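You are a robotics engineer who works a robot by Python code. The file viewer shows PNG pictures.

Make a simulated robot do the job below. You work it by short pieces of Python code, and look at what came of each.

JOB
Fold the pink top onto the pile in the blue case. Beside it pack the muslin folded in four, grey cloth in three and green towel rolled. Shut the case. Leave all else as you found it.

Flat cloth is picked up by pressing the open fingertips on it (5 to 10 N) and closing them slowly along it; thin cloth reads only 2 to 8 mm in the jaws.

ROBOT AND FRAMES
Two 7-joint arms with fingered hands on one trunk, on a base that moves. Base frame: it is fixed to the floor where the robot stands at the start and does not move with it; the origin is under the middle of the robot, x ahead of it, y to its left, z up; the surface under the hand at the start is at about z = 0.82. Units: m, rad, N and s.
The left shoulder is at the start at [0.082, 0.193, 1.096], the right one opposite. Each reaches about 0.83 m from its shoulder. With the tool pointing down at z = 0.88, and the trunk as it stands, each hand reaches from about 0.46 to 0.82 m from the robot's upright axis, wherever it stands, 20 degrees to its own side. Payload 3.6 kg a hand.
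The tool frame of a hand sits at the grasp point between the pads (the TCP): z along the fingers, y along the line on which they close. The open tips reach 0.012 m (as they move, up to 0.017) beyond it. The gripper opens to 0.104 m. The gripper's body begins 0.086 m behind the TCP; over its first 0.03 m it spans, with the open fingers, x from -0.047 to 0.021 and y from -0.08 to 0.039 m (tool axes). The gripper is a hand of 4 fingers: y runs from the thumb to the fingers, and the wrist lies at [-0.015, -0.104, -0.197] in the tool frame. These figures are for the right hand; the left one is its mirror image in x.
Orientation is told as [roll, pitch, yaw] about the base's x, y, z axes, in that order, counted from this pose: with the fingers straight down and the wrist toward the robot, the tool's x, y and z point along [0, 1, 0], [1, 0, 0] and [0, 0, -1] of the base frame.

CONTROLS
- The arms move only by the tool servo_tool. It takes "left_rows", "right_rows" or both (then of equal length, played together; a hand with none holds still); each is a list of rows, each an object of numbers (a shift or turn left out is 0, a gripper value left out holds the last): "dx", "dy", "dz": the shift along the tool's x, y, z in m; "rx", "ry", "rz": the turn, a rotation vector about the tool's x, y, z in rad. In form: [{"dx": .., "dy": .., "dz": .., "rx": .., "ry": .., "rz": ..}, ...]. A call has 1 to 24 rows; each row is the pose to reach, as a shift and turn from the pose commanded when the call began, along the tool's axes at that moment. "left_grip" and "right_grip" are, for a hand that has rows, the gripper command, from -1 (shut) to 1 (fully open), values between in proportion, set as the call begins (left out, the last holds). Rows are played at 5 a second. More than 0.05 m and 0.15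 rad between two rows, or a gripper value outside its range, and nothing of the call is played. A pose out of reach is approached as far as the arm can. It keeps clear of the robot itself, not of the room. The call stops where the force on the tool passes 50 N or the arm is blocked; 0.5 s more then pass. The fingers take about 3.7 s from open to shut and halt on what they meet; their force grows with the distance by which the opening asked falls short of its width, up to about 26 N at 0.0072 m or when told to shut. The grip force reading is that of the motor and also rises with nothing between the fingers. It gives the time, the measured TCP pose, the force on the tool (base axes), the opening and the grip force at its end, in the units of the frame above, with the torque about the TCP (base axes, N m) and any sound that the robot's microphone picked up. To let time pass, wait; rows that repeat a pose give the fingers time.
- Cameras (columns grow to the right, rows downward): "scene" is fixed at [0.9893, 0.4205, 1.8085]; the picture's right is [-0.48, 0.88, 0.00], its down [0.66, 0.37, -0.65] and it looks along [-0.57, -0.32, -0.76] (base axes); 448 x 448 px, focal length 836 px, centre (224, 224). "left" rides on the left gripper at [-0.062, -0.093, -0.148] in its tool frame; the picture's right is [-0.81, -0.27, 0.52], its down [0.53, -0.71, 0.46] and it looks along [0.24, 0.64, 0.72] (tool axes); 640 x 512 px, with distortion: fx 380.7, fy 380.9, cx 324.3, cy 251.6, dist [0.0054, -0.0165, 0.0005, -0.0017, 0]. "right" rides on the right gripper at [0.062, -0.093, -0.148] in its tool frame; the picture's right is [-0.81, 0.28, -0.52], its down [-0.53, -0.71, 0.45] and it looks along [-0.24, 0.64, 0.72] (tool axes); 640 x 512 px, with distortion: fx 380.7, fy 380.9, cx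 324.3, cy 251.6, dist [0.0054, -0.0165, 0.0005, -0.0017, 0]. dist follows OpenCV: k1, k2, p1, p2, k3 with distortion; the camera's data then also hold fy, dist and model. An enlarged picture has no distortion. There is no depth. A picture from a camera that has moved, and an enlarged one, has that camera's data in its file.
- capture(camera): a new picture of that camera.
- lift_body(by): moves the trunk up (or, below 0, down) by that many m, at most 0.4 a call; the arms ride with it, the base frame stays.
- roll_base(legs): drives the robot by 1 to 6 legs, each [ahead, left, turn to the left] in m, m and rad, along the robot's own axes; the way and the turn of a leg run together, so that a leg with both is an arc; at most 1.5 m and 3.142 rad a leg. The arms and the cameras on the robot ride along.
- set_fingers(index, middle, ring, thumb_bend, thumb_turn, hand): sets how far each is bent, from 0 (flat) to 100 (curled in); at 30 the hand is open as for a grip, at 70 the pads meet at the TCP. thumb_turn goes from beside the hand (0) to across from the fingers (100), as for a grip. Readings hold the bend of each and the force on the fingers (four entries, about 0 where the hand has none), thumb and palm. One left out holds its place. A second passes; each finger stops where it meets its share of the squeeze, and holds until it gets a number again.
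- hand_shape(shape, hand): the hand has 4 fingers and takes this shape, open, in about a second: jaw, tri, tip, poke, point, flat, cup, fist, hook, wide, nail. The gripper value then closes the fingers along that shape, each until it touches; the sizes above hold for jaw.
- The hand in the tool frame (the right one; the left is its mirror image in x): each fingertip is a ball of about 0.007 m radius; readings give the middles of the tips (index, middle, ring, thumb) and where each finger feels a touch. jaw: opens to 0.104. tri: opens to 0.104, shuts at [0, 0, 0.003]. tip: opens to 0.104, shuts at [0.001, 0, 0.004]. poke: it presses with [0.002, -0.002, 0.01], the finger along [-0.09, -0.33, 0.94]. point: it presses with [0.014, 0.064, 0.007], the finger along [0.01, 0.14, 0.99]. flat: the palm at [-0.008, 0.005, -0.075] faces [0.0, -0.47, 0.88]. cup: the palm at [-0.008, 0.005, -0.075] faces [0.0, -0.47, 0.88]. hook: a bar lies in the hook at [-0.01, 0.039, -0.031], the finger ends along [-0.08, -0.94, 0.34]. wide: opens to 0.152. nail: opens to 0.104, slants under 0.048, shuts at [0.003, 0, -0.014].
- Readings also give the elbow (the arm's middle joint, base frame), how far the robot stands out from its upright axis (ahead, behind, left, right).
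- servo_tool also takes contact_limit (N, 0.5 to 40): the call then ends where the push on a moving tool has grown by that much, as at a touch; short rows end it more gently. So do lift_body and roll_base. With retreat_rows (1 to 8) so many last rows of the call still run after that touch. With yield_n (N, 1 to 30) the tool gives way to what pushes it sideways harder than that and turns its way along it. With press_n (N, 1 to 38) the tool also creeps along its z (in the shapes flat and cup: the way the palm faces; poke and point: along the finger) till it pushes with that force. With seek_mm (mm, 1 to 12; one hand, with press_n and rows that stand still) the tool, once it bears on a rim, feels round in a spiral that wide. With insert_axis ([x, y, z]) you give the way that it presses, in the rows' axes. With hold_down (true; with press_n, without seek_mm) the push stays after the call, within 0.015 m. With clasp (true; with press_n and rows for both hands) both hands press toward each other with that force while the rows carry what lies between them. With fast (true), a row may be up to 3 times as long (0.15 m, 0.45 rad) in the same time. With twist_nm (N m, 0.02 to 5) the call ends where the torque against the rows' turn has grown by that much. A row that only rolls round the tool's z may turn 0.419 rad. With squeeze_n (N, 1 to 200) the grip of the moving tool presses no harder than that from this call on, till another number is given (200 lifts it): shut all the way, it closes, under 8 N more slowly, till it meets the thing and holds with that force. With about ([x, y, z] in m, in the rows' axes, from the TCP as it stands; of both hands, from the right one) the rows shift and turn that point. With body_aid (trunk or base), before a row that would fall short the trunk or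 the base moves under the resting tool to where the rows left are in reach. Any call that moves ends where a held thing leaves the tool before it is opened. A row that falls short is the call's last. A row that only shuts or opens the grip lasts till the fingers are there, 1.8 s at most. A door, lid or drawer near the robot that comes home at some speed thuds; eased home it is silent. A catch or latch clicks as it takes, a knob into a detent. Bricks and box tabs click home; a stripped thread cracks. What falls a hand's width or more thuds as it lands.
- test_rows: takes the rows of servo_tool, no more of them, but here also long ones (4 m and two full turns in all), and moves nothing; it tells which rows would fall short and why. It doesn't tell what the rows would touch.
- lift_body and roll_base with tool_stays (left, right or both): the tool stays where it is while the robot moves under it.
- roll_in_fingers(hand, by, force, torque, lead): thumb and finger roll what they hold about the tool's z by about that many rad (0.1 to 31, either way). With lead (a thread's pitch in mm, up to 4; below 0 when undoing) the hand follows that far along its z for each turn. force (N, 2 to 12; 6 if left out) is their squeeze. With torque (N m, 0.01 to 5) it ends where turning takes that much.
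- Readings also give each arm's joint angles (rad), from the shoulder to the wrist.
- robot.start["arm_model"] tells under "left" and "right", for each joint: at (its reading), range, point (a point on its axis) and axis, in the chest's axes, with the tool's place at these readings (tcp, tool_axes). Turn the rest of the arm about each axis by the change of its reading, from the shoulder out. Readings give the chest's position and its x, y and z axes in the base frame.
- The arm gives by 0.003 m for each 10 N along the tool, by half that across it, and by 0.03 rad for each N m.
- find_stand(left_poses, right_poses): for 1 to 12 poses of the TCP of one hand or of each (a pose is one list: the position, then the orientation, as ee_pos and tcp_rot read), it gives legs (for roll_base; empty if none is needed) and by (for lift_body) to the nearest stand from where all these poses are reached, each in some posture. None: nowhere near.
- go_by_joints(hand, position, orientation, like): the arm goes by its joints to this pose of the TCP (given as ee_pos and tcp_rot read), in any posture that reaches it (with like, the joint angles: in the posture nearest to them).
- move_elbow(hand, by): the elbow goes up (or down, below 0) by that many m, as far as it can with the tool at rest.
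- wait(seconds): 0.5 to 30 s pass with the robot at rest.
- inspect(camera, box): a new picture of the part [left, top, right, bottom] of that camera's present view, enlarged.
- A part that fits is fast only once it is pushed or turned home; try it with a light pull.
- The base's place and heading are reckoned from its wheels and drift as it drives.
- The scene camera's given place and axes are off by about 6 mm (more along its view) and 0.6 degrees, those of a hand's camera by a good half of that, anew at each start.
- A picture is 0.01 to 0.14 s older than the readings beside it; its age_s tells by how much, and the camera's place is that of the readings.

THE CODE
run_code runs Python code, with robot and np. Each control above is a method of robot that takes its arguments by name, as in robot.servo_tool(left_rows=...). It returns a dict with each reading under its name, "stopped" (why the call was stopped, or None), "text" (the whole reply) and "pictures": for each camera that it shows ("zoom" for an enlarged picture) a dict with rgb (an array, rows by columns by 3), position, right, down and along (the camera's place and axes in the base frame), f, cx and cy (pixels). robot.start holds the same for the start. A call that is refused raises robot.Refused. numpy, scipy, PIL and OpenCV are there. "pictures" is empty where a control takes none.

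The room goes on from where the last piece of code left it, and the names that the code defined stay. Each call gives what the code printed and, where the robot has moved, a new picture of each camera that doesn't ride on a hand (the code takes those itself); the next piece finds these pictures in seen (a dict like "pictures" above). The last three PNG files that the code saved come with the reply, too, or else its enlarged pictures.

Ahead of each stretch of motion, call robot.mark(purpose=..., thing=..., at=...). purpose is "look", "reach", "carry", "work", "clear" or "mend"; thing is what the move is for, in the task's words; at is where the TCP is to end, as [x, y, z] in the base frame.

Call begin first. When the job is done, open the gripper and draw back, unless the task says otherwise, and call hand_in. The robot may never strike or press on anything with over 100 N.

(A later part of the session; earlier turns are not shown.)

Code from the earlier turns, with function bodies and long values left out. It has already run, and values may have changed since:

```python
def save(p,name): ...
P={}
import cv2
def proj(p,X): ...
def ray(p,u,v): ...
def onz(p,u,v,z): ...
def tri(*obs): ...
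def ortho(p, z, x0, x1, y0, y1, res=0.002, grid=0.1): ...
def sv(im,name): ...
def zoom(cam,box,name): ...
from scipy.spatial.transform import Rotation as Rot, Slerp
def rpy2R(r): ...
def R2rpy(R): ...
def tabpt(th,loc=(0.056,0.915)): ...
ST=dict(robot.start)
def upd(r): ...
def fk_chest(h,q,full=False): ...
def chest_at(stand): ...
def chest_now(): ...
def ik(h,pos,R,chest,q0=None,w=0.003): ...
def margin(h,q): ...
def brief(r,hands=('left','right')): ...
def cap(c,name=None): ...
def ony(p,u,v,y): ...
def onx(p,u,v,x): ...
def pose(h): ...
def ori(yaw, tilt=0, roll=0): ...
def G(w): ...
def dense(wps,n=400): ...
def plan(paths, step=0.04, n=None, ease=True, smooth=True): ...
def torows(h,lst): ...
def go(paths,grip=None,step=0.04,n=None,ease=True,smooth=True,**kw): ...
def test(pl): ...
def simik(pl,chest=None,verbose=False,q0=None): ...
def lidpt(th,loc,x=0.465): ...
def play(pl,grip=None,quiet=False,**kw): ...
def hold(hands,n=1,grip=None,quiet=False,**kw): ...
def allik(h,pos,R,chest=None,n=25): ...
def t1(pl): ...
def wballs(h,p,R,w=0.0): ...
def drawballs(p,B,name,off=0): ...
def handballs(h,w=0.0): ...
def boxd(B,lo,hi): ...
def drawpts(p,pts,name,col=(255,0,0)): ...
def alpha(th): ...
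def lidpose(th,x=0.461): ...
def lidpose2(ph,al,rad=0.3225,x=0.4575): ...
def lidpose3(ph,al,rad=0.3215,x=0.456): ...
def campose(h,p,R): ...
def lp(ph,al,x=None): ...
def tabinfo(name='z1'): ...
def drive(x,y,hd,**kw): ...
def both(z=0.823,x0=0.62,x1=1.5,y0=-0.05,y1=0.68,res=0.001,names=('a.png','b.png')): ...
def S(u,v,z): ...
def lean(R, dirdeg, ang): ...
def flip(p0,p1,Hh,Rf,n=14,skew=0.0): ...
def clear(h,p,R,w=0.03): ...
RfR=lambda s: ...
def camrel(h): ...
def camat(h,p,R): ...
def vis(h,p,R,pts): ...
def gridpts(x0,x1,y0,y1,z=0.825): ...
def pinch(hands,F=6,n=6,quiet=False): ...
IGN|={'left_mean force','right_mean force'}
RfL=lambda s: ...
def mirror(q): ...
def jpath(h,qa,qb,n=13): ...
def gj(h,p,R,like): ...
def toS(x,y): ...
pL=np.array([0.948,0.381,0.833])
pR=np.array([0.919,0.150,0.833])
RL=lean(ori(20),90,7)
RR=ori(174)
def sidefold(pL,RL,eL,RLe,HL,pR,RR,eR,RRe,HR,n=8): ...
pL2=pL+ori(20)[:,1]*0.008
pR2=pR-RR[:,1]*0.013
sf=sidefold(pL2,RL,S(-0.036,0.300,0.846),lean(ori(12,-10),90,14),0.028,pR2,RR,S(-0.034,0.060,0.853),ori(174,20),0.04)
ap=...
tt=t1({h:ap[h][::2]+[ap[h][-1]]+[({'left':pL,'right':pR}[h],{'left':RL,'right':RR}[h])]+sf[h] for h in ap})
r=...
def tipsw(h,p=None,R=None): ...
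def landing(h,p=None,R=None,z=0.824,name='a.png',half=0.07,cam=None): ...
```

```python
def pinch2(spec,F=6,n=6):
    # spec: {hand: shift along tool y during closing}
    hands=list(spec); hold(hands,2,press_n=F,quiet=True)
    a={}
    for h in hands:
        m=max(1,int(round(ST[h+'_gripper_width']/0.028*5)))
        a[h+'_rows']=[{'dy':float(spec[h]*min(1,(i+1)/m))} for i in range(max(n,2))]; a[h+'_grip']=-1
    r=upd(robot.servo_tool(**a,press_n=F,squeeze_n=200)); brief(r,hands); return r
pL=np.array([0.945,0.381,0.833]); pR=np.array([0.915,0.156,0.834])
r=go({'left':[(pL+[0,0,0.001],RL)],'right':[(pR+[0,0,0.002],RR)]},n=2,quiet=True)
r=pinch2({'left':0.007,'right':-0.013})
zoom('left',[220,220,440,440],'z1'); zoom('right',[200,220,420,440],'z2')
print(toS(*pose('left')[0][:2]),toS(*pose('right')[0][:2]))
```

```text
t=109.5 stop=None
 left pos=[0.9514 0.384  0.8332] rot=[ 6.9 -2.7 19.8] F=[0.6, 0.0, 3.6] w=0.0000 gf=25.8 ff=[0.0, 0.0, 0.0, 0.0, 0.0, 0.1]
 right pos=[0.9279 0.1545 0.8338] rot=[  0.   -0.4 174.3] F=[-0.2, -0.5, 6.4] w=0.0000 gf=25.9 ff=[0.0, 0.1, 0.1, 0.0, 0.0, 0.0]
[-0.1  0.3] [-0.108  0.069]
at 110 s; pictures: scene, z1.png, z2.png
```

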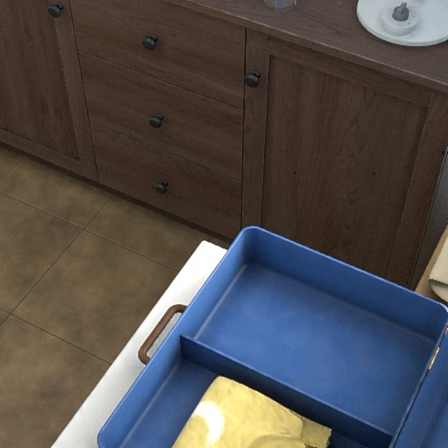

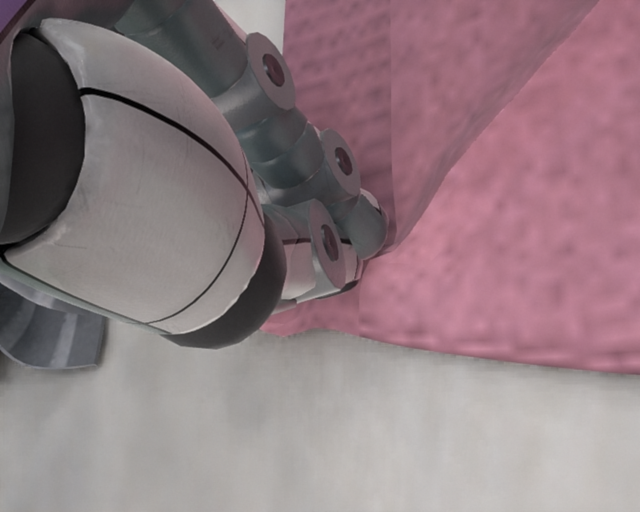

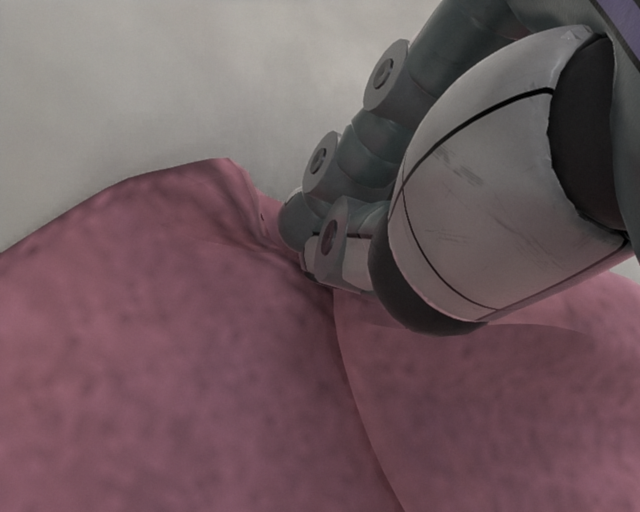

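```python
pL2,_=pose('left'); pR2,_=pose('right')
sf=sidefold(pL2,RL,S(-0.034,0.301,0.846),lean(ori(12,-10),90,14),0.028,pR2,RR,S(-0.034,0.066,0.853),ori(174,20),0.04)
robot.mark(purpose='work',thing='fold in the left side of the pink top',at=[float(x) for x in sf['left'][-1][0]])
r=play({h:sf[h][:5] for h in sf})
cap('left','left'); cap('right','right');
```

```text
t=111.4 stop=None
 left pos=[0.9951 0.3816 0.8643] rot=[10.9  3.4 16.2] F=[0.0, -0.2, 0.0] w=0.0000 gf=2.8 ff=[0.1, 0.0, 0.0, 0.1, 0.0, 0.0]
 right pos=[0.9771 0.1496 0.881 ] rot=[ -0.1 -12.1 173.8] F=[-0.1, 0.3, 0.3] w=0.0000 gf=3.3 ff=[0.0, 0.0, 0.0, 0.1, 0.1, 0.1]
at 111 s; pictures: scene, left.png, right.png
```

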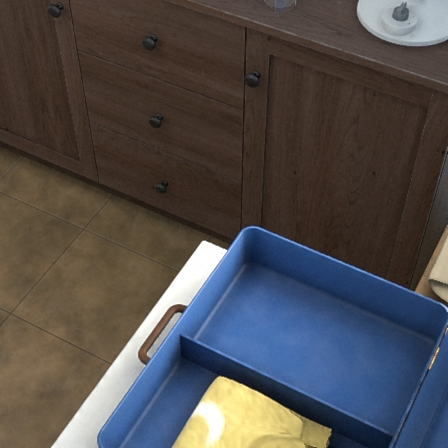

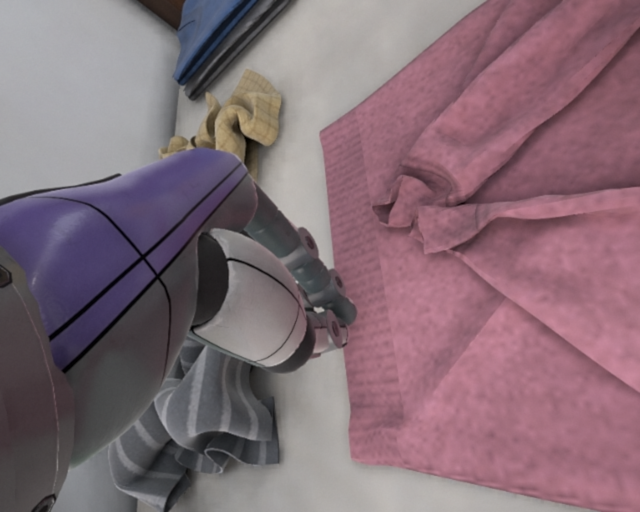

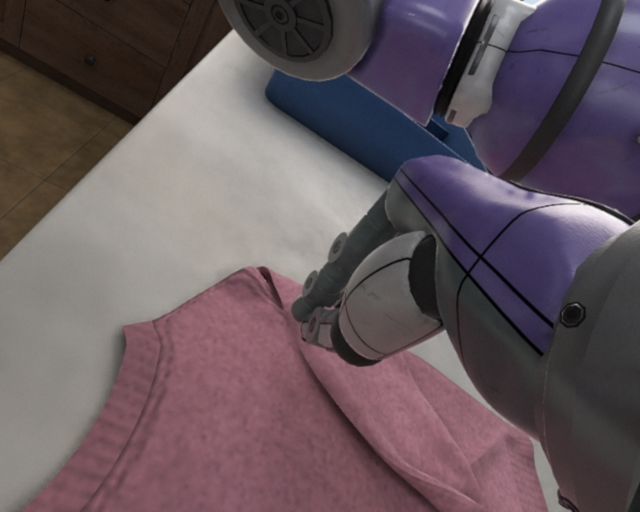

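```python
sv(np.hstack([ortho(P['left'],0.824,0.85,1.2,0.05,0.45,0.0007,0.05),ortho(P['right'],0.824,0.85,1.2,0.05,0.45,0.0007,0.05)]),'a.png')
```

```text
at 111 s; pictures: a.png
```

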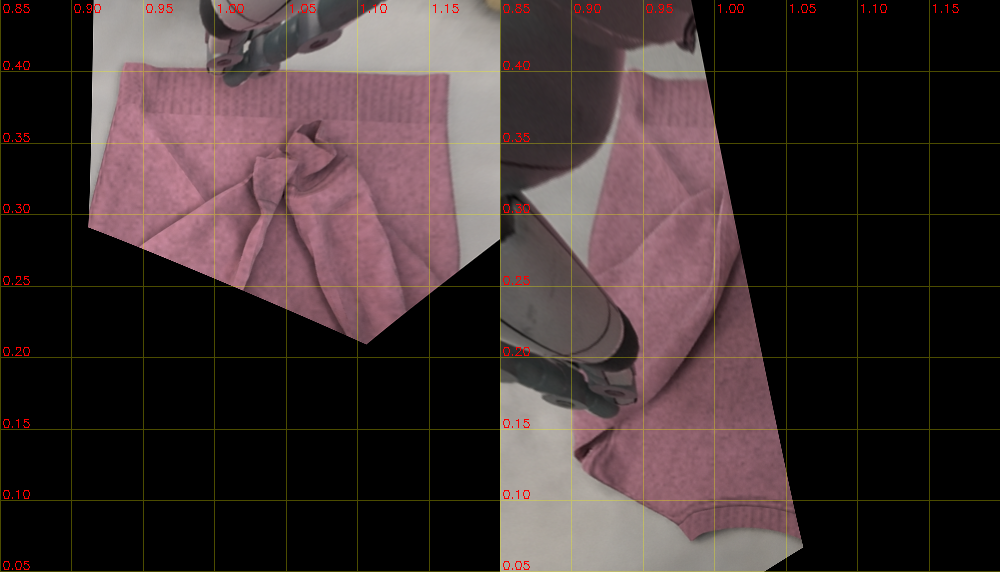

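```python
def balance(h):
    p,R=pose(h); F=np.array(ST[h+'_force']); T=np.array(ST[h+'_ft_torque'])
    # centre of pressure in tool x,y
    f=R.T@F; t=R.T@T; return np.round([-t[1]/f[2],t[0]/f[2]],4),np.round(F,1),T
robot.mark(purpose='mend',thing='grip the left side of the pink top anew',at=[0.961,0.372,0.833])
RL=lean(ori(20,0.5),90,4); RR=ori(175,2)
pL=np.array([0.961,0.373,0.833]); pR=np.array([0.929,0.165,0.834])
r=go({'left':[(pL+[0.005,0,0.02],RL),(pL+[0,0,0.003],RL)],'right':[(pR+[0.008,0,0.03],RR),(pR+[0,0,0.003],RR)]},grip={'left':G(0.038),'right':G(0.042)},n=8)
t0={h:np.array(ST[h+'_ft_torque']) for h in('left','right')}; print(t0)
r=hold(['left','right'],3,press_n=8)
for h in('left','right'): print(h,balance(h),ST[h+'_fingertips'])
sv(np.hstack([landing('left'),landing('right',z=0.826)]),'a.png')
```

```text
t=113.5 stop=None
 left pos=[0.9609 0.3731 0.8364] rot=[ 4.  -1.6 19.9] F=[0.2, 0.1, 0.5] w=0.0385 gf=0.1 ff=[0.0, 0.1, 0.1, 0.0, 0.0, 0.1]
 right pos=[0.9285 0.1641 0.837 ] rot=[  0.3  -2.4 174.9] F=[0.0, 0.1, 0.2] w=0.0425 gf=0.1 ff=[0.1, 0.0, 0.0, 0.1, 0.0, 0.1]
{'left': array([-0.02,  0.05,  0.  ]), 'right': array([-0.01, -0.01,  0.01])}
t=114.3 stop=None
 left pos=[0.9612 0.3735 0.833 ] rot=[ 4.2 -1.8 19.8] F=[-0.1, -0.4, 8.3] w=0.0387 gf=0.0 ff=[0.0, 0.0, 0.0, 0.0, 0.9, 0.0]
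 right pos=[0.9285 0.1636 0.8332] rot=[  0.2  -2.4 174.9] F=[0.8, 0.8, 9.1] w=0.0425 gf=0.0 ff=[0.0, 0.1, 0.1, 0.0, 0.1, 0.1]
left (array([-0.0083, -0.0231]), array([-0.1, -0.4,  8.3]), array([-0.13,  0.16, -0.03])) [[-0.0061, 0.0259, 0.0044], [0.01, 0.0255, 0.0047], [0.0281, 0.026, 0.0003], [-0.0004, -0.0271, 0.0026]]
right (array([ 0.0048, -0.0334]), array([0.8, 0.8, 9.1]), array([-0.07, -0.3 ,  0.02])) [[0.006, 0.0287, 0.0048], [-0.0101, 0.0283, 0.004], [-0.0276, 0.0286, 0.0], [-0.0006, -0.0289, 0.0032]]
at 114 s; pictures: scene, zt.png, a.png
```

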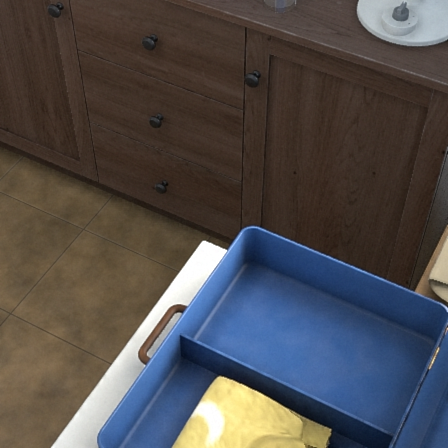

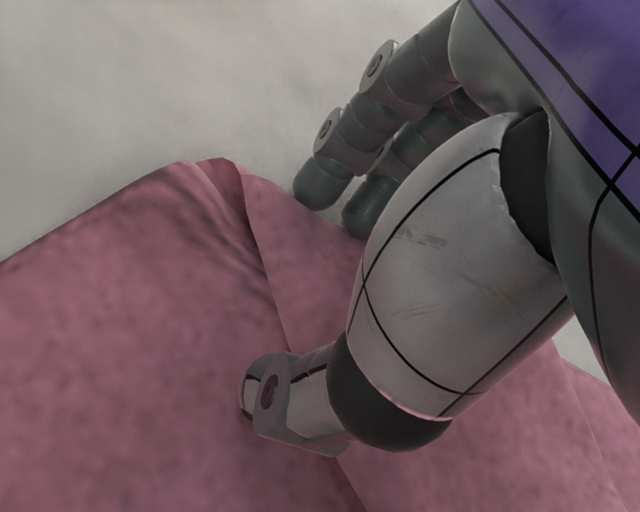

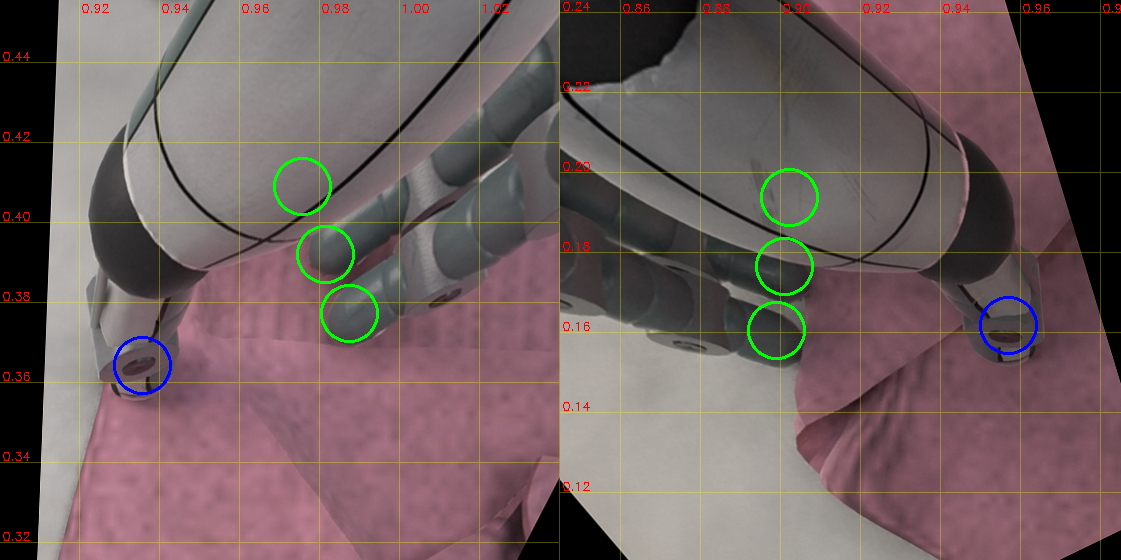

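```python
r=upd(robot.servo_tool(left_rows=[{'rx':0.02}]*3,right_rows=[{'rx':0.045}]*3,press_n=8))
for h in('left','right'): print(h,balance(h),np.round(np.degrees(ST[h+'_tcp_rot']),1),ST[h+'_finger forces'])
def close2(spec,F=8,n=9):
    a={}
    for h in spec:
        m=max(1,int(round(ST[h+'_gripper_width']/0.028*5)))
        a[h+'_rows']=[{'dy':float(spec[h]*min(1,(i+1)/m))} for i in range(n)]; a[h+'_grip']=-1
    r=upd(robot.servo_tool(**a,press_n=F,squeeze_n=200)); brief(r,list(spec)); return r
r=close2({'left':0.012,'right':-0.012})
zoom('left',[220,220,440,440],'z1'); zoom('right',[200,220,420,440],'z2')
print(toS(*pose('left')[0][:2]),toS(*pose('right')[0][:2]),ST['left_fingertips'],ST['right_fingertips'])
```

```text
left (array([-0.0032, -0.0181]), array([-0.7, -1. ,  8.7]), array([-0.08,  0.14,  0.  ])) [ 4.2 -1.  19.8] [0.0, 0.0, 0.0, 0.0, 1.3, 0.0]
right (array([ 0.0018, -0.0139]), array([0.6, 0.7, 6.6]), array([-0.02, -0.09,  0.01])) [  0.3   0.4 174.9] [0.0, 0.1, 0.1, 0.1, 0.0, 0.0]
t=117.5 stop=None
 left pos=[0.9734 0.3777 0.8339] rot=[ 4.3 -1.  19.8] F=[-0.9, 0.1, 9.1] w=0.0000 gf=25.6 ff=[0.0, 0.0, 0.0, 0.0, 0.0, 0.0]
 right pos=[0.9402 0.1631 0.8325] rot=[  0.    0.4 175. ] F=[1.2, 1.3, 7.5] w=0.0000 gf=25.9 ff=[0.0, 0.0, 0.1, 0.1, 0.0, 0.0]
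[-0.078  0.295] [-0.096  0.079] [[-0.0051, 0.0053, 0.0056], [0.0112, 0.0031, 0.0046], [0.0273, -0.0001, -0.0002], [-0.0004, -0.0106, 0.0052]] [[0.0074, 0.0026, 0.0044], [-0.0111, 0.0046, 0.0056], [-0.0284, 0.0005, 0.001], [0.0002, -0.0118, 0.0029]]
at 118 s; pictures: scene, z1.png, z2.png
```

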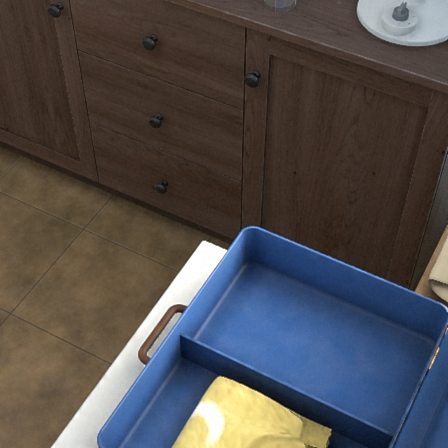

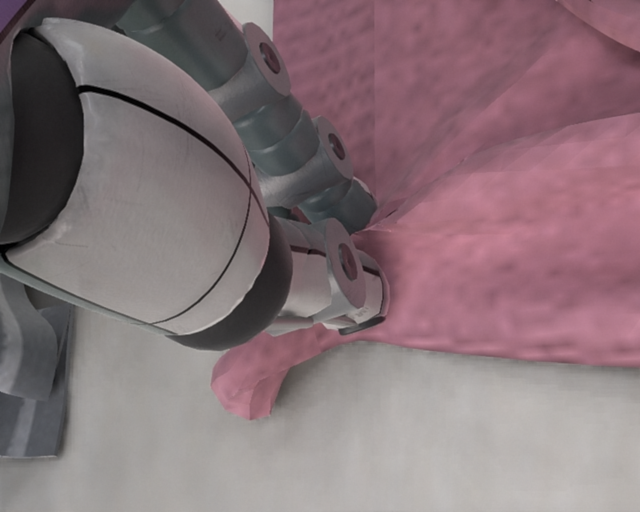

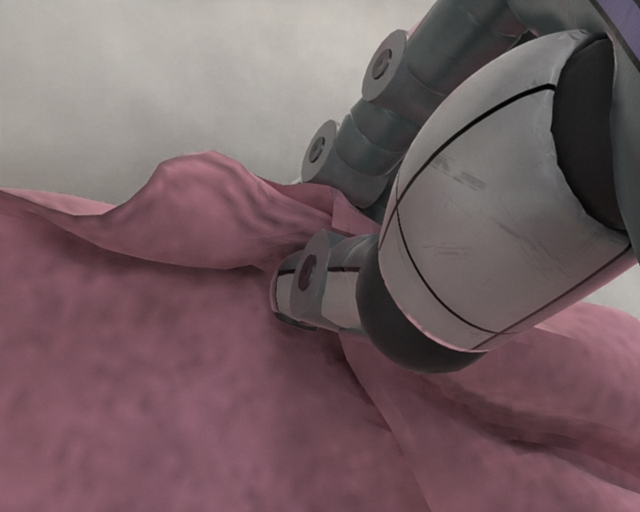

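```python
pL2,RL2=pose('left'); pR2,RR2=pose('right')
sf=sidefold(pL2,RL2,S(-0.032,0.298,0.850),lean(ori(14,-10),90,14),0.025,pR2,RR2,S(-0.040,0.074,0.855),ori(175,20),0.03,n=7)
robot.mark(purpose='work',thing='fold in the left side of the pink top',at=[float(x) for x in sf['left'][-1][0]])
r=play(sf)
cap('left','left'); cap('right','right');
sv(np.hstack([ortho(P['left'],0.826,0.85,1.2,0.05,0.45,0.0007,0.05),ortho(P['right'],0.826,0.85,1.2,0.05,0.45,0.0007,0.05)]),'a.png')
```

```text
extra: {'the right forearm leant on something, up to 24 N': '', 'stops so far': 1, 'stopped in row 7 (right hand)': 'the arm was blocked; the commanded pose is now the measured one'}
t=119.9 stop=stopped in row 7 (right hand): the arm was blocked; the commanded pose is now the measured one
 left pos=[1.0164 0.3766 0.85  ] rot=[12.4  6.3 16.4] F=[-0.2, -2.1, 0.5] w=0.0000 gf=26.0 ff=[0.1, 0.1, 0.0, 0.0, 0.1, 0.0]
 right pos=[0.994  0.1568 0.8591] rot=[  0.  -18.3 174.9] F=[0.3, 2.7, 0.2] w=0.0000 gf=26.1 ff=[0.0, 0.0, 0.1, 0.1, 0.1, 0.0]
at 120 s; pictures: scene, left.png, right.png, a.png
```

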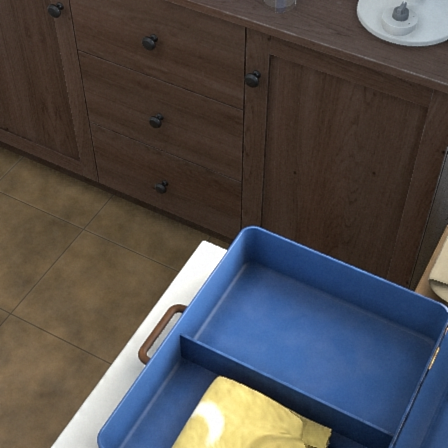

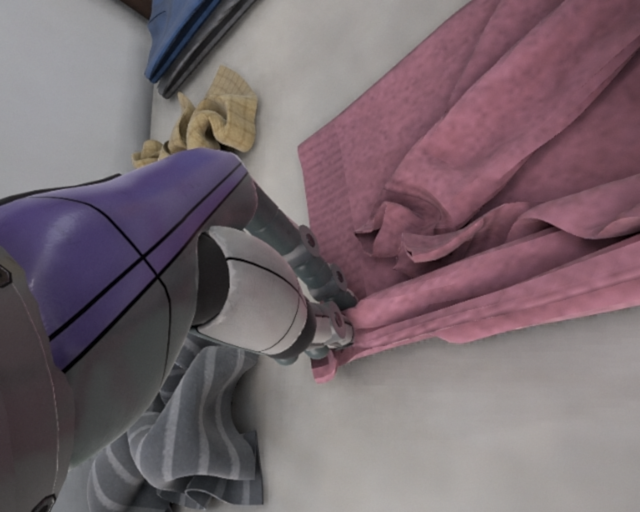

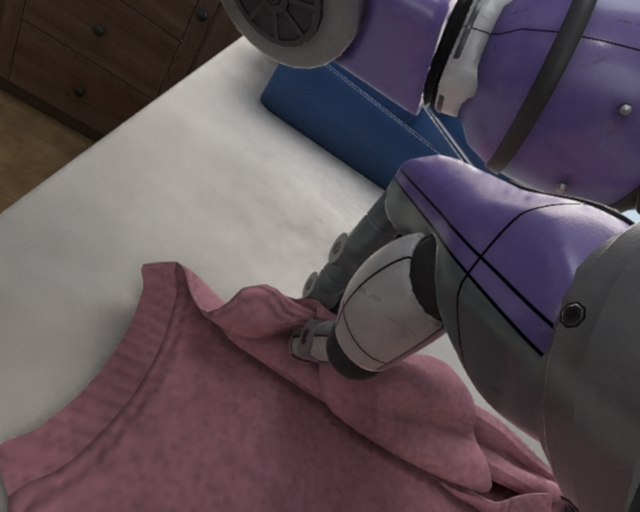

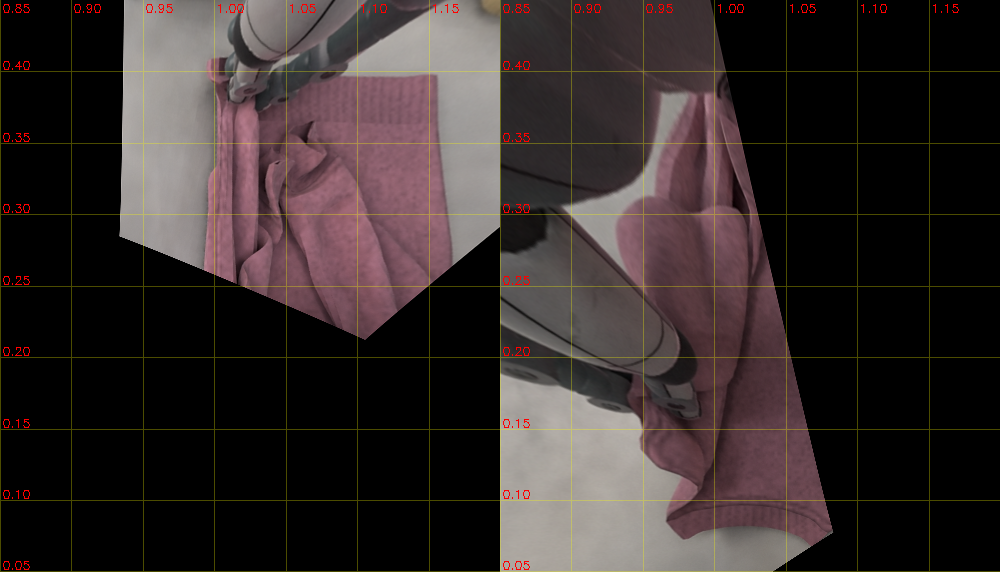

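```python
print(r['text'])
def armpts(h):
    cp,cR=chest_now(); return np.array([cp+cR@x for x in fk_chest(h,ST[h+'_joint angles'],True)[2]])
print(armpts('right'));print(armpts('left'))
```

```text
t: 119.9
left_ee_pos: [1.0164, 0.3766, 0.85]
left_tcp_rot: [0.216, 0.11, 0.286]
left_force: [-0.2, -2.1, 0.5]
left_ft_torque: [-0.06, -0.01, 0.0]
left_gripper_width: 0.0
left_gripper_force: 26.0
left_shape: jaw
left_bend: [65.0, 73.0, 72.0, 70.0, 100.0]
left_finger forces: [0.1, 0.1, 0.0, 0.0, 0.1, 0.0]
left_fingertips: [[-0.0079, 0.0087, 0.0056], [0.0108, -0.0052, 0.0025], [0.0273, -0.0001, -0.0002], [-0.001, -0.0031, 0.0032]]
left_joint angles: [1.887, 0.047, -0.616, 0.798, 0.93, -1.426, -0.918]
left_elbow: [0.848, 0.065, 0.979]
right_ee_pos: [0.994, 0.1568, 0.8591]
right_tcp_rot: [0.0, -0.319, 3.053]
right_force: [0.3, 2.7, 0.2]
right_ft_torque: [-0.03, -0.04, 0.05]
right_gripper_width: 0.0
right_gripper_force: 26.1
right_shape: jaw
right_bend: [70.0, 70.0, 71.0, 67.0, 100.0]
right_finger forces: [0.0, 0.0, 0.1, 0.1, 0.1, 0.0]
right_fingertips: [[0.0058, 0.0034, 0.0047], [-0.006, 0.0047, 0.0052], [-0.0284, 0.0005, 0.001], [0.0002, -0.0118, 0.0029]]
right_joint angles: [1.487, 0.464, -0.75, 1.859, 1.456, -1.237, -0.457]
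right_elbow: [1.353, -0.007, 0.88]
left joints allow a turn about the tool's z of: [0.175, -0.873]
right joints allow a turn about the tool's z of: [1.745, -1.92]
the right forearm leant on something, up to 24 N
trunk travel left (down, up): [-0.277, 0.259]
robot x, y, heading: [1.0376, -0.3293, 1.572]
stands out: [0.75, 0.29, 0.26, 0.39]
chest position: [1.0382, -0.2564, 1.0607]
chest axes: [[0.0009, 0.8154, -0.5789], [-1.0, 0.0011, 0.0], [0.0006, 0.5789, 0.8154]]
stops so far: 1
stopped in row 7 (right hand): the arm was blocked; the commanded pose is now the measured one
[[ 1.1628 -0.2402  1.0491]
 [ 1.2308 -0.2403  1.0491]
 [ 1.2728 -0.1764  0.9951]
 [ 1.353  -0.0067  0.8796]
 [ 1.2949  0.0627  0.9137]
 [ 1.1556  0.1572  1.0138]
 [ 1.1106  0.1612  0.9826]]
[[ 0.9136 -0.24    1.0491]
 [ 0.8456 -0.2399  1.0491]
 [ 0.8413 -0.1506  1.0214]
 [ 0.8481  0.0656  0.9793]
 [ 0.8705  0.1591  0.9891]
 [ 0.9452  0.327   1.0568]
 [ 0.9696  0.344   1.0105]]
at 120 s; pictures: none, as the robot has not moved
```

```python
robot.mark(purpose='mend',thing='raise the right elbow off the table',at=[float(x) for x in pose('right')[0]])
r=upd(robot.move_elbow(hand='right',by=0.16)); print(r['right_elbow'],r['stopped'])
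robot.mark(purpose='work',thing='smooth the left flap of the pink top',at=[1.06,0.372,0.84])
RL=lean(ori(16,2),90,8); RR=ori(175,-3)
r=go({'left':[([1.008,0.374,0.8405],RL)],'right':[([0.985,0.160,0.843],RR)]},n=3); print(r['right_elbow'])
r=go({'left':[([1.022,0.377,0.8405],RL)],'right':[([0.999,0.159,0.843],RR)]},grip={'left':G(0.028),'right':G(0.028)},n=6,ease=False)
cap('left','left'); cap('right','right');
```

```text
[1.408, 0.018, 1.037] None
Traceback (most recent call last):
  File "code73", line 6, in <module>
    r=go({'left':[([1.008,0.374,0.8405],RL)],'right':[([0.985,0.160,0.843],RR)]},n=3); print(r['right_elbow'])
  File "code12", line 47, in go
    def go(paths,grip=None,step=0.04,n=None,ease=True,smooth=True,**kw): return play(plan(paths,step,n,ease,smooth),grip,**kw)
                                                                                ~~~~^^^^^^^^^^^^^^^^^^^^^^^^^^^^^^^^^^^^^^^^^^
  File "code16", line 8, in play
    r=upd(robot.servo_tool(**a,**kw))
          ~~~~~~~~~~~~~~~~^^^^^^^^^^
Refused: row 2 steps farther than a row can; nothing moved
at 122 s; pictures: scene
```

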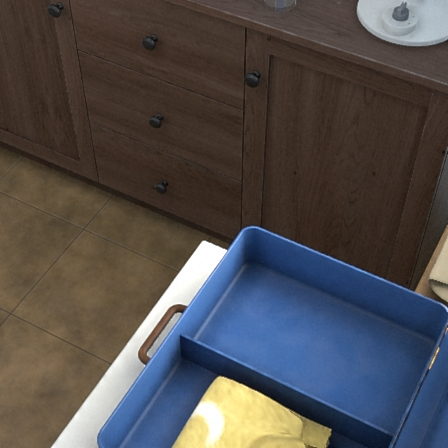

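```python
r=go({'left':[([1.008,0.374,0.8405],RL)],'right':[([0.985,0.160,0.843],RR)]},n=4); print(r['right_elbow'])
r=go({'left':[([1.022,0.377,0.8405],RL)],'right':[([0.999,0.159,0.843],RR)]},grip={'left':G(0.028),'right':G(0.028)},n=6,ease=False)
cap('left','left'); cap('right','right');
```

```text
extra: {'stops so far': 1}
t=123.8 stop=None
 left pos=[1.0082 0.3737 0.8411] rot=[ 7.6 -4.2 15.4] F=[0.2, -0.7, 1.4] w=0.0000 gf=26.0 ff=[0.0, 0.0, 0.1, 0.1, 0.1, 0.0]
 right pos=[0.985  0.159  0.8428] rot=[ -0.3   2.9 175. ] F=[0.1, 1.3, 0.5] w=0.0000 gf=25.5 ff=[0.0, 0.0, 0.0, 0.1, 0.1, 0.1]
[1.342, 0.05, 1.092]
  extra: {'stops so far': 1}
t=125.6 stop=None
 left pos=[1.0219 0.3777 0.8397] rot=[ 7.8 -4.6 15.8] F=[-0.6, 0.2, 0.1] w=0.0288 gf=0.2 ff=[0.1, 0.0, 0.1, 0.1, 0.0, 0.0]
 right pos=[0.9989 0.1586 0.8426] rot=[  0.2   3.2 175. ] F=[0.0, 0.1, 0.5] w=0.0275 gf=0.1 ff=[0.0, 0.0, 0.0, 0.1, 0.0, 0.0]
at 126 s; pictures: scene, left.png, right.png
```

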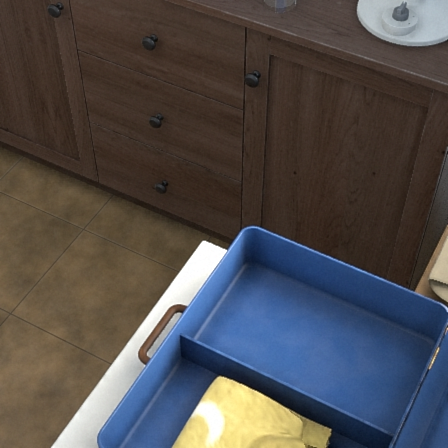

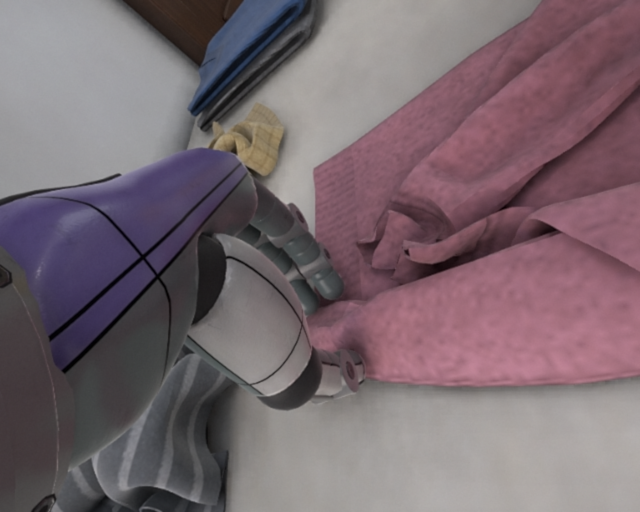

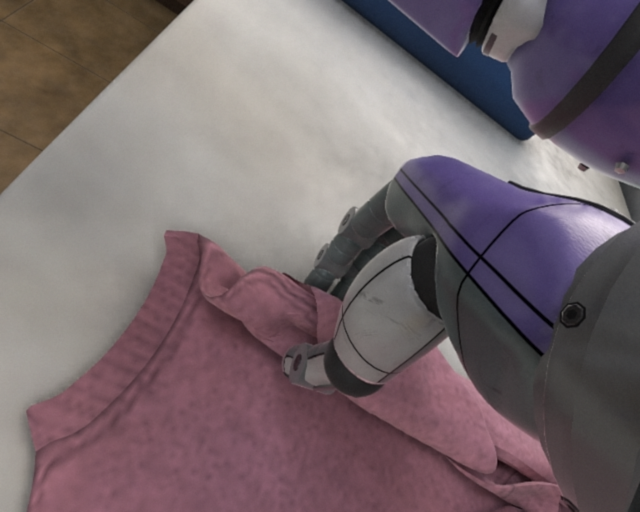

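```python
IGN|={'stops so far'}
sv(np.hstack([ortho(P['left'],0.832,0.85,1.2,0.05,0.45,0.0007,0.05),ortho(P['right'],0.832,0.85,1.2,0.05,0.45,0.0007,0.05)]),'a.png')
zoom('left',[280,200,640,440],'z1'); zoom('right',[160,200,560,512],'z2');
```

```text
at 126 s; pictures: a.png, z1.png, z2.png
```

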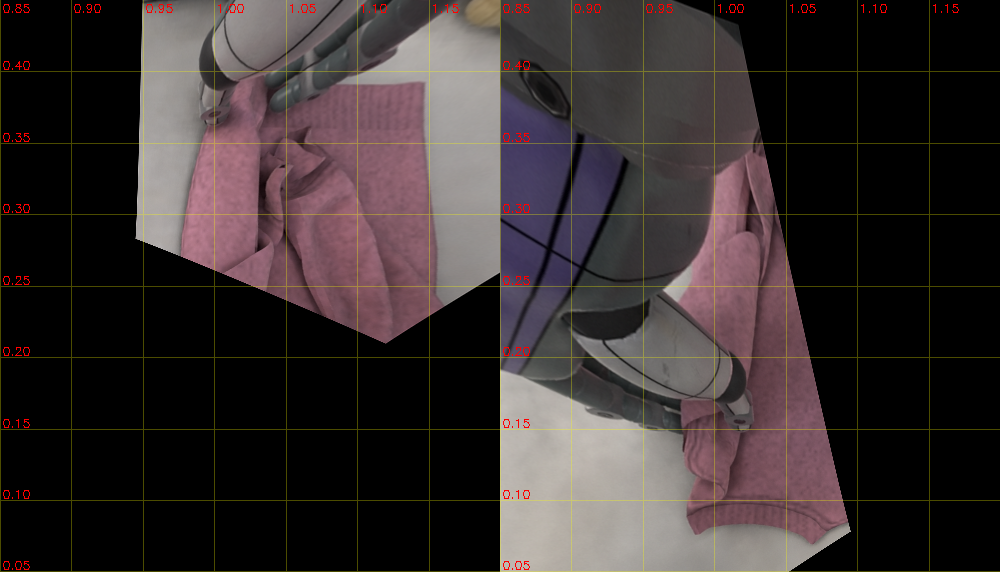

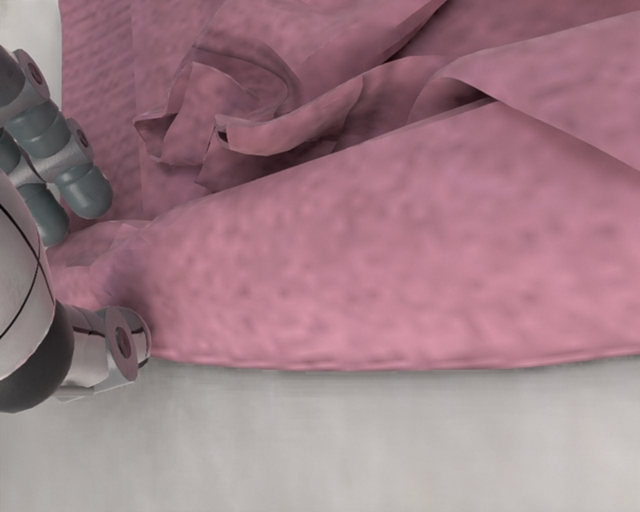

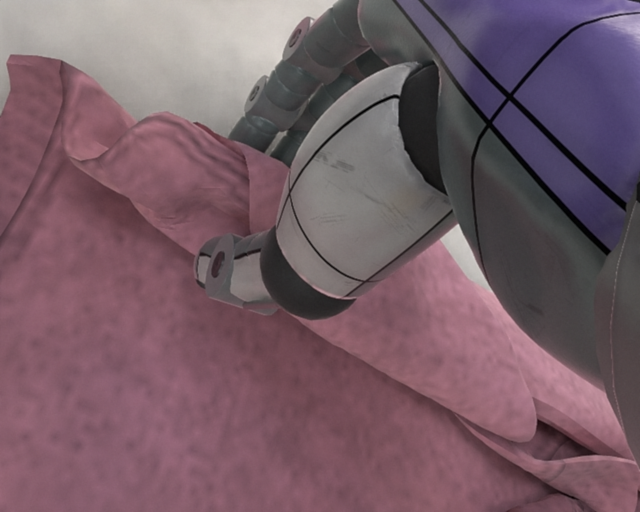

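```python
robot.mark(purpose='mend',thing='widen the left fold of the pink top',at=[0.985,0.375,0.84])
r=go({'left':[([1.012,0.374,0.838],RL)],'right':[([0.990,0.160,0.841],RR)]},grip={'left':-1,'right':-1},n=7,ease=False)
r=go({'left':[([0.997,0.374,0.843],RL),([0.982,0.374,0.840],RL)],'right':[([0.977,0.160,0.846],RR),([0.964,0.160,0.842],RR)]},n=4)
cap('left','left'); cap('right','right');
sv(np.hstack([ortho(P['left'],0.832,0.85,1.2,0.05,0.45,0.0007,0.05),ortho(P['right'],0.832,0.85,1.2,0.05,0.45,0.0007,0.05)]),'a.png')
```

```text
t=127.4 stop=None
 left pos=[1.0126 0.3739 0.8386] rot=[ 7.7 -4.2 15.3] F=[0.5, 0.6, 1.1] w=0.0000 gf=26.0 ff=[0.0, 0.0, 0.0, 0.1, 0.0, 0.0]
 right pos=[0.9899 0.1602 0.8413] rot=[  0.1   2.8 175. ] F=[-0.2, 0.2, 0.8] w=0.0000 gf=26.1 ff=[0.0, 0.1, 0.0, 0.0, 0.0, 0.0]
t=128.8 stop=None
 left pos=[0.9815 0.3734 0.8397] rot=[ 7.7 -4.2 15.8] F=[0.2, 0.1, 0.3] w=0.0000 gf=26.2 ff=[0.0, 0.0, 0.0, 0.0, 0.0, 0.0]
 right pos=[0.9637 0.1599 0.8428] rot=[  0.1   2.9 175. ] F=[0.5, 0.7, 0.2] w=0.0000 gf=26.2 ff=[0.1, 0.0, 0.0, 0.0, 0.0, 0.1]
at 129 s; pictures: scene, left.png, right.png, a.png
```

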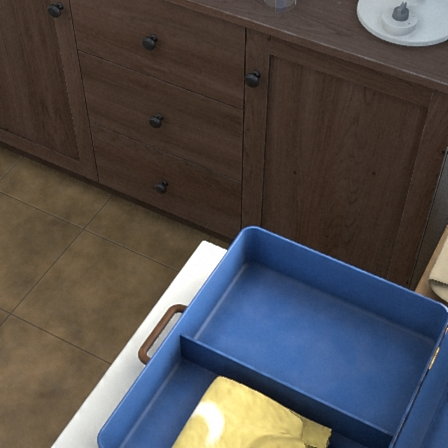

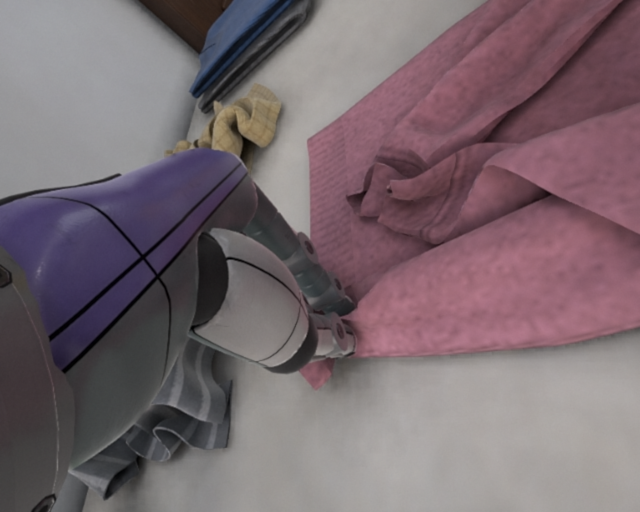

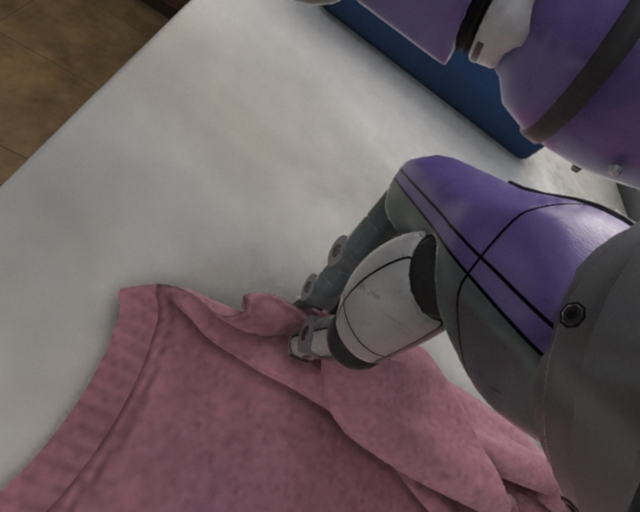

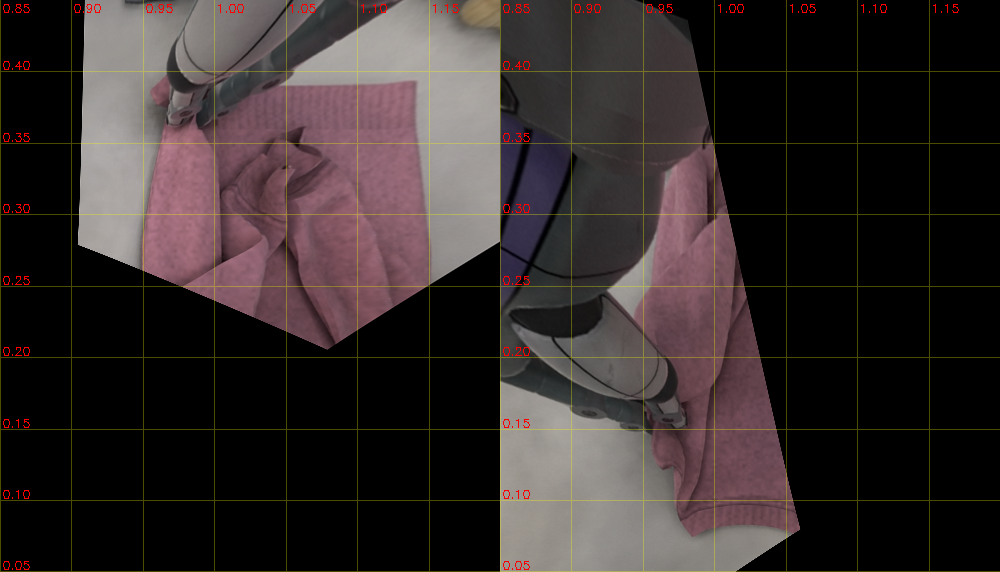

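```python
def elb(): print('elbows',ST['left_elbow'],ST['right_elbow'])
robot.mark(purpose='clear',thing='left side of the pink top',at=[0.93,0.17,0.99])
r=go({'left':[([0.997,0.377,0.840],RL)],'right':[([0.979,0.159,0.843],RR)]},grip={'left':G(0.026),'right':G(0.026)},n=5,ease=False,quiet=True)
pl=plan({'left':[([1.004,0.378,0.885],RL),([0.96,0.31,0.96],ori(25)),([0.93,0.17,0.99],ori(35,-5))],'right':[([0.988,0.159,0.89],RR),([1.12,0.17,0.97],ori(160,-3)),([1.25,0.22,1.0],ori(150,-8))]}); print(t1(pl))
r=play(pl,grip={'left':G(0.04),'right':G(0.036)}); elb()
cap('left','left'); cap('right','right');
sv(np.hstack([ortho(P['left'],0.828,0.88,1.23,0.03,0.45,0.0007,0.05),ortho(P['right'],0.828,0.88,1.23,0.03,0.45,0.0007,0.05)]),'a.png')
```

```text
['every row is in reach']
t=133.0 stop=None
 left pos=[0.9293 0.1696 0.9904] rot=[ 0.1  5.3 34.7] F=[0.1, 0.3, 0.5] w=0.0394 gf=0.1 ff=[0.0, 0.0, 0.0, 0.0, 0.1, 0.0]
 right pos=[1.251  0.2204 0.9991] rot=[  0.3   7.9 150.2] F=[-0.1, 0.1, 0.2] w=0.0345 gf=0.1 ff=[0.0, 0.0, 0.0, 0.1, 0.0, 0.0]
elbows [0.667, 0.014, 1.007] [1.462, -0.05, 1.14]
at 133 s; pictures: scene, left.png, right.png, a.png
```

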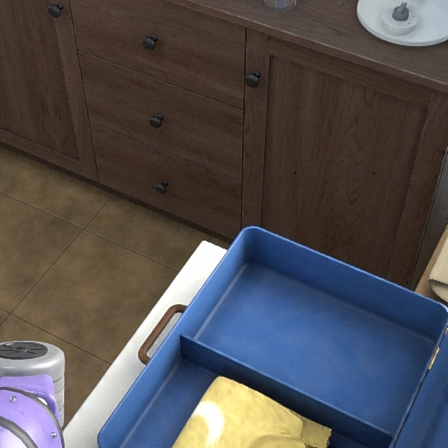

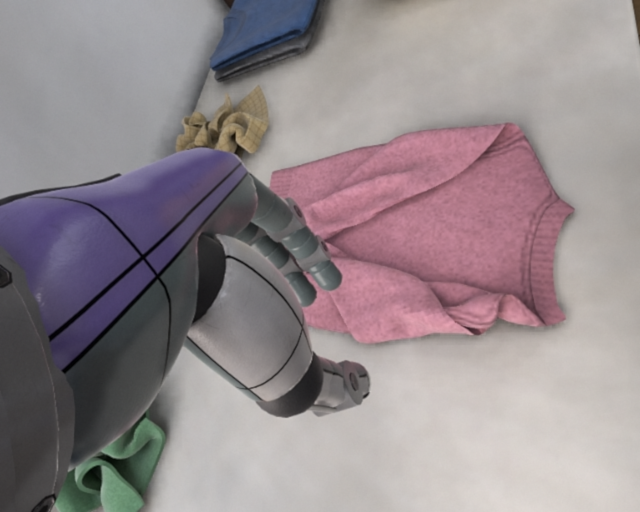

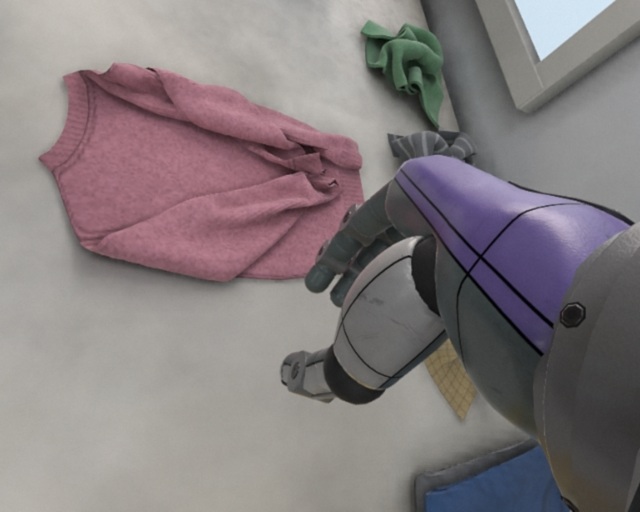

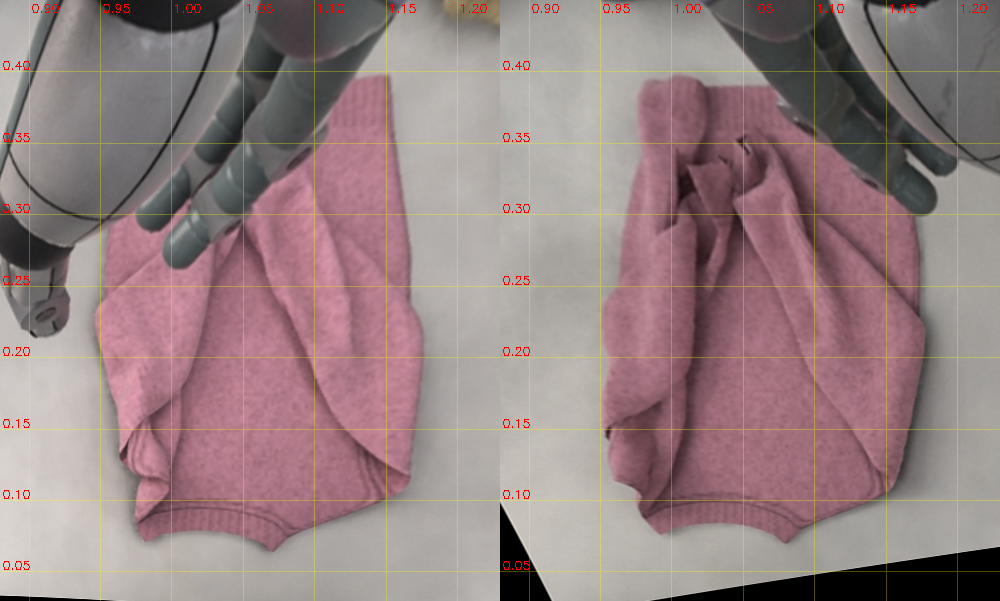

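```python
RR=lean(ori(160,-0.5),90,4); RL=ori(5,-0.5)
pR=np.array([1.126,0.367,0.833]); pL=np.array([1.139,0.137,0.833])
ap=plan({'right':[([1.15,0.35,0.90],ori(158)),(pR+[0,0,0.012],RR)],'left':[([1.10,0.14,0.91],ori(12)),(pL+[0,0,0.024],RL)]})
tt=t1({h:ap[h]+[({'left':pL,'right':pR}[h],{'left':RL,'right':RR}[h])]+[({'left':[1.085,0.137,0.86],'right':[1.07,0.367,0.86]}[h],{'left':ori(5,10),'right':lean(ori(162,-8),90,12)}[h])] for h in ap}); print(len(ap['left']),tt)
if tt==['every row is in reach']:
    robot.mark(purpose='reach',thing='right side of the pink top',at=[float(x) for x in pR])
    r=play(ap,grip={'left':G(0.042),'right':G(0.038)}); elb()
    sv(np.hstack([landing('left',pL,z=0.828),landing('right',pR)]),'a.png')
```

```text
8 ['every row is in reach']
t=135.1 stop=None
 right pos=[1.1251 0.3674 0.8456] rot=[ -3.8  -0.8 159.9] F=[0.0, 0.1, 0.4] w=0.0374 gf=0.0 ff=[0.0, 0.1, 0.0, 0.0, 0.1, 0.1]
 left pos=[1.1397 0.1375 0.8575] rot=[-0.1  0.4  5.2] F=[0.2, 0.2, 0.5] w=0.0414 gf=0.0 ff=[0.0, 0.1, 0.1, 0.1, 0.0, 0.0]
elbows [0.795, 0.044, 0.928] [1.322, 0.059, 1.054]
at 135 s; pictures: scene, zt.png, a.png
```

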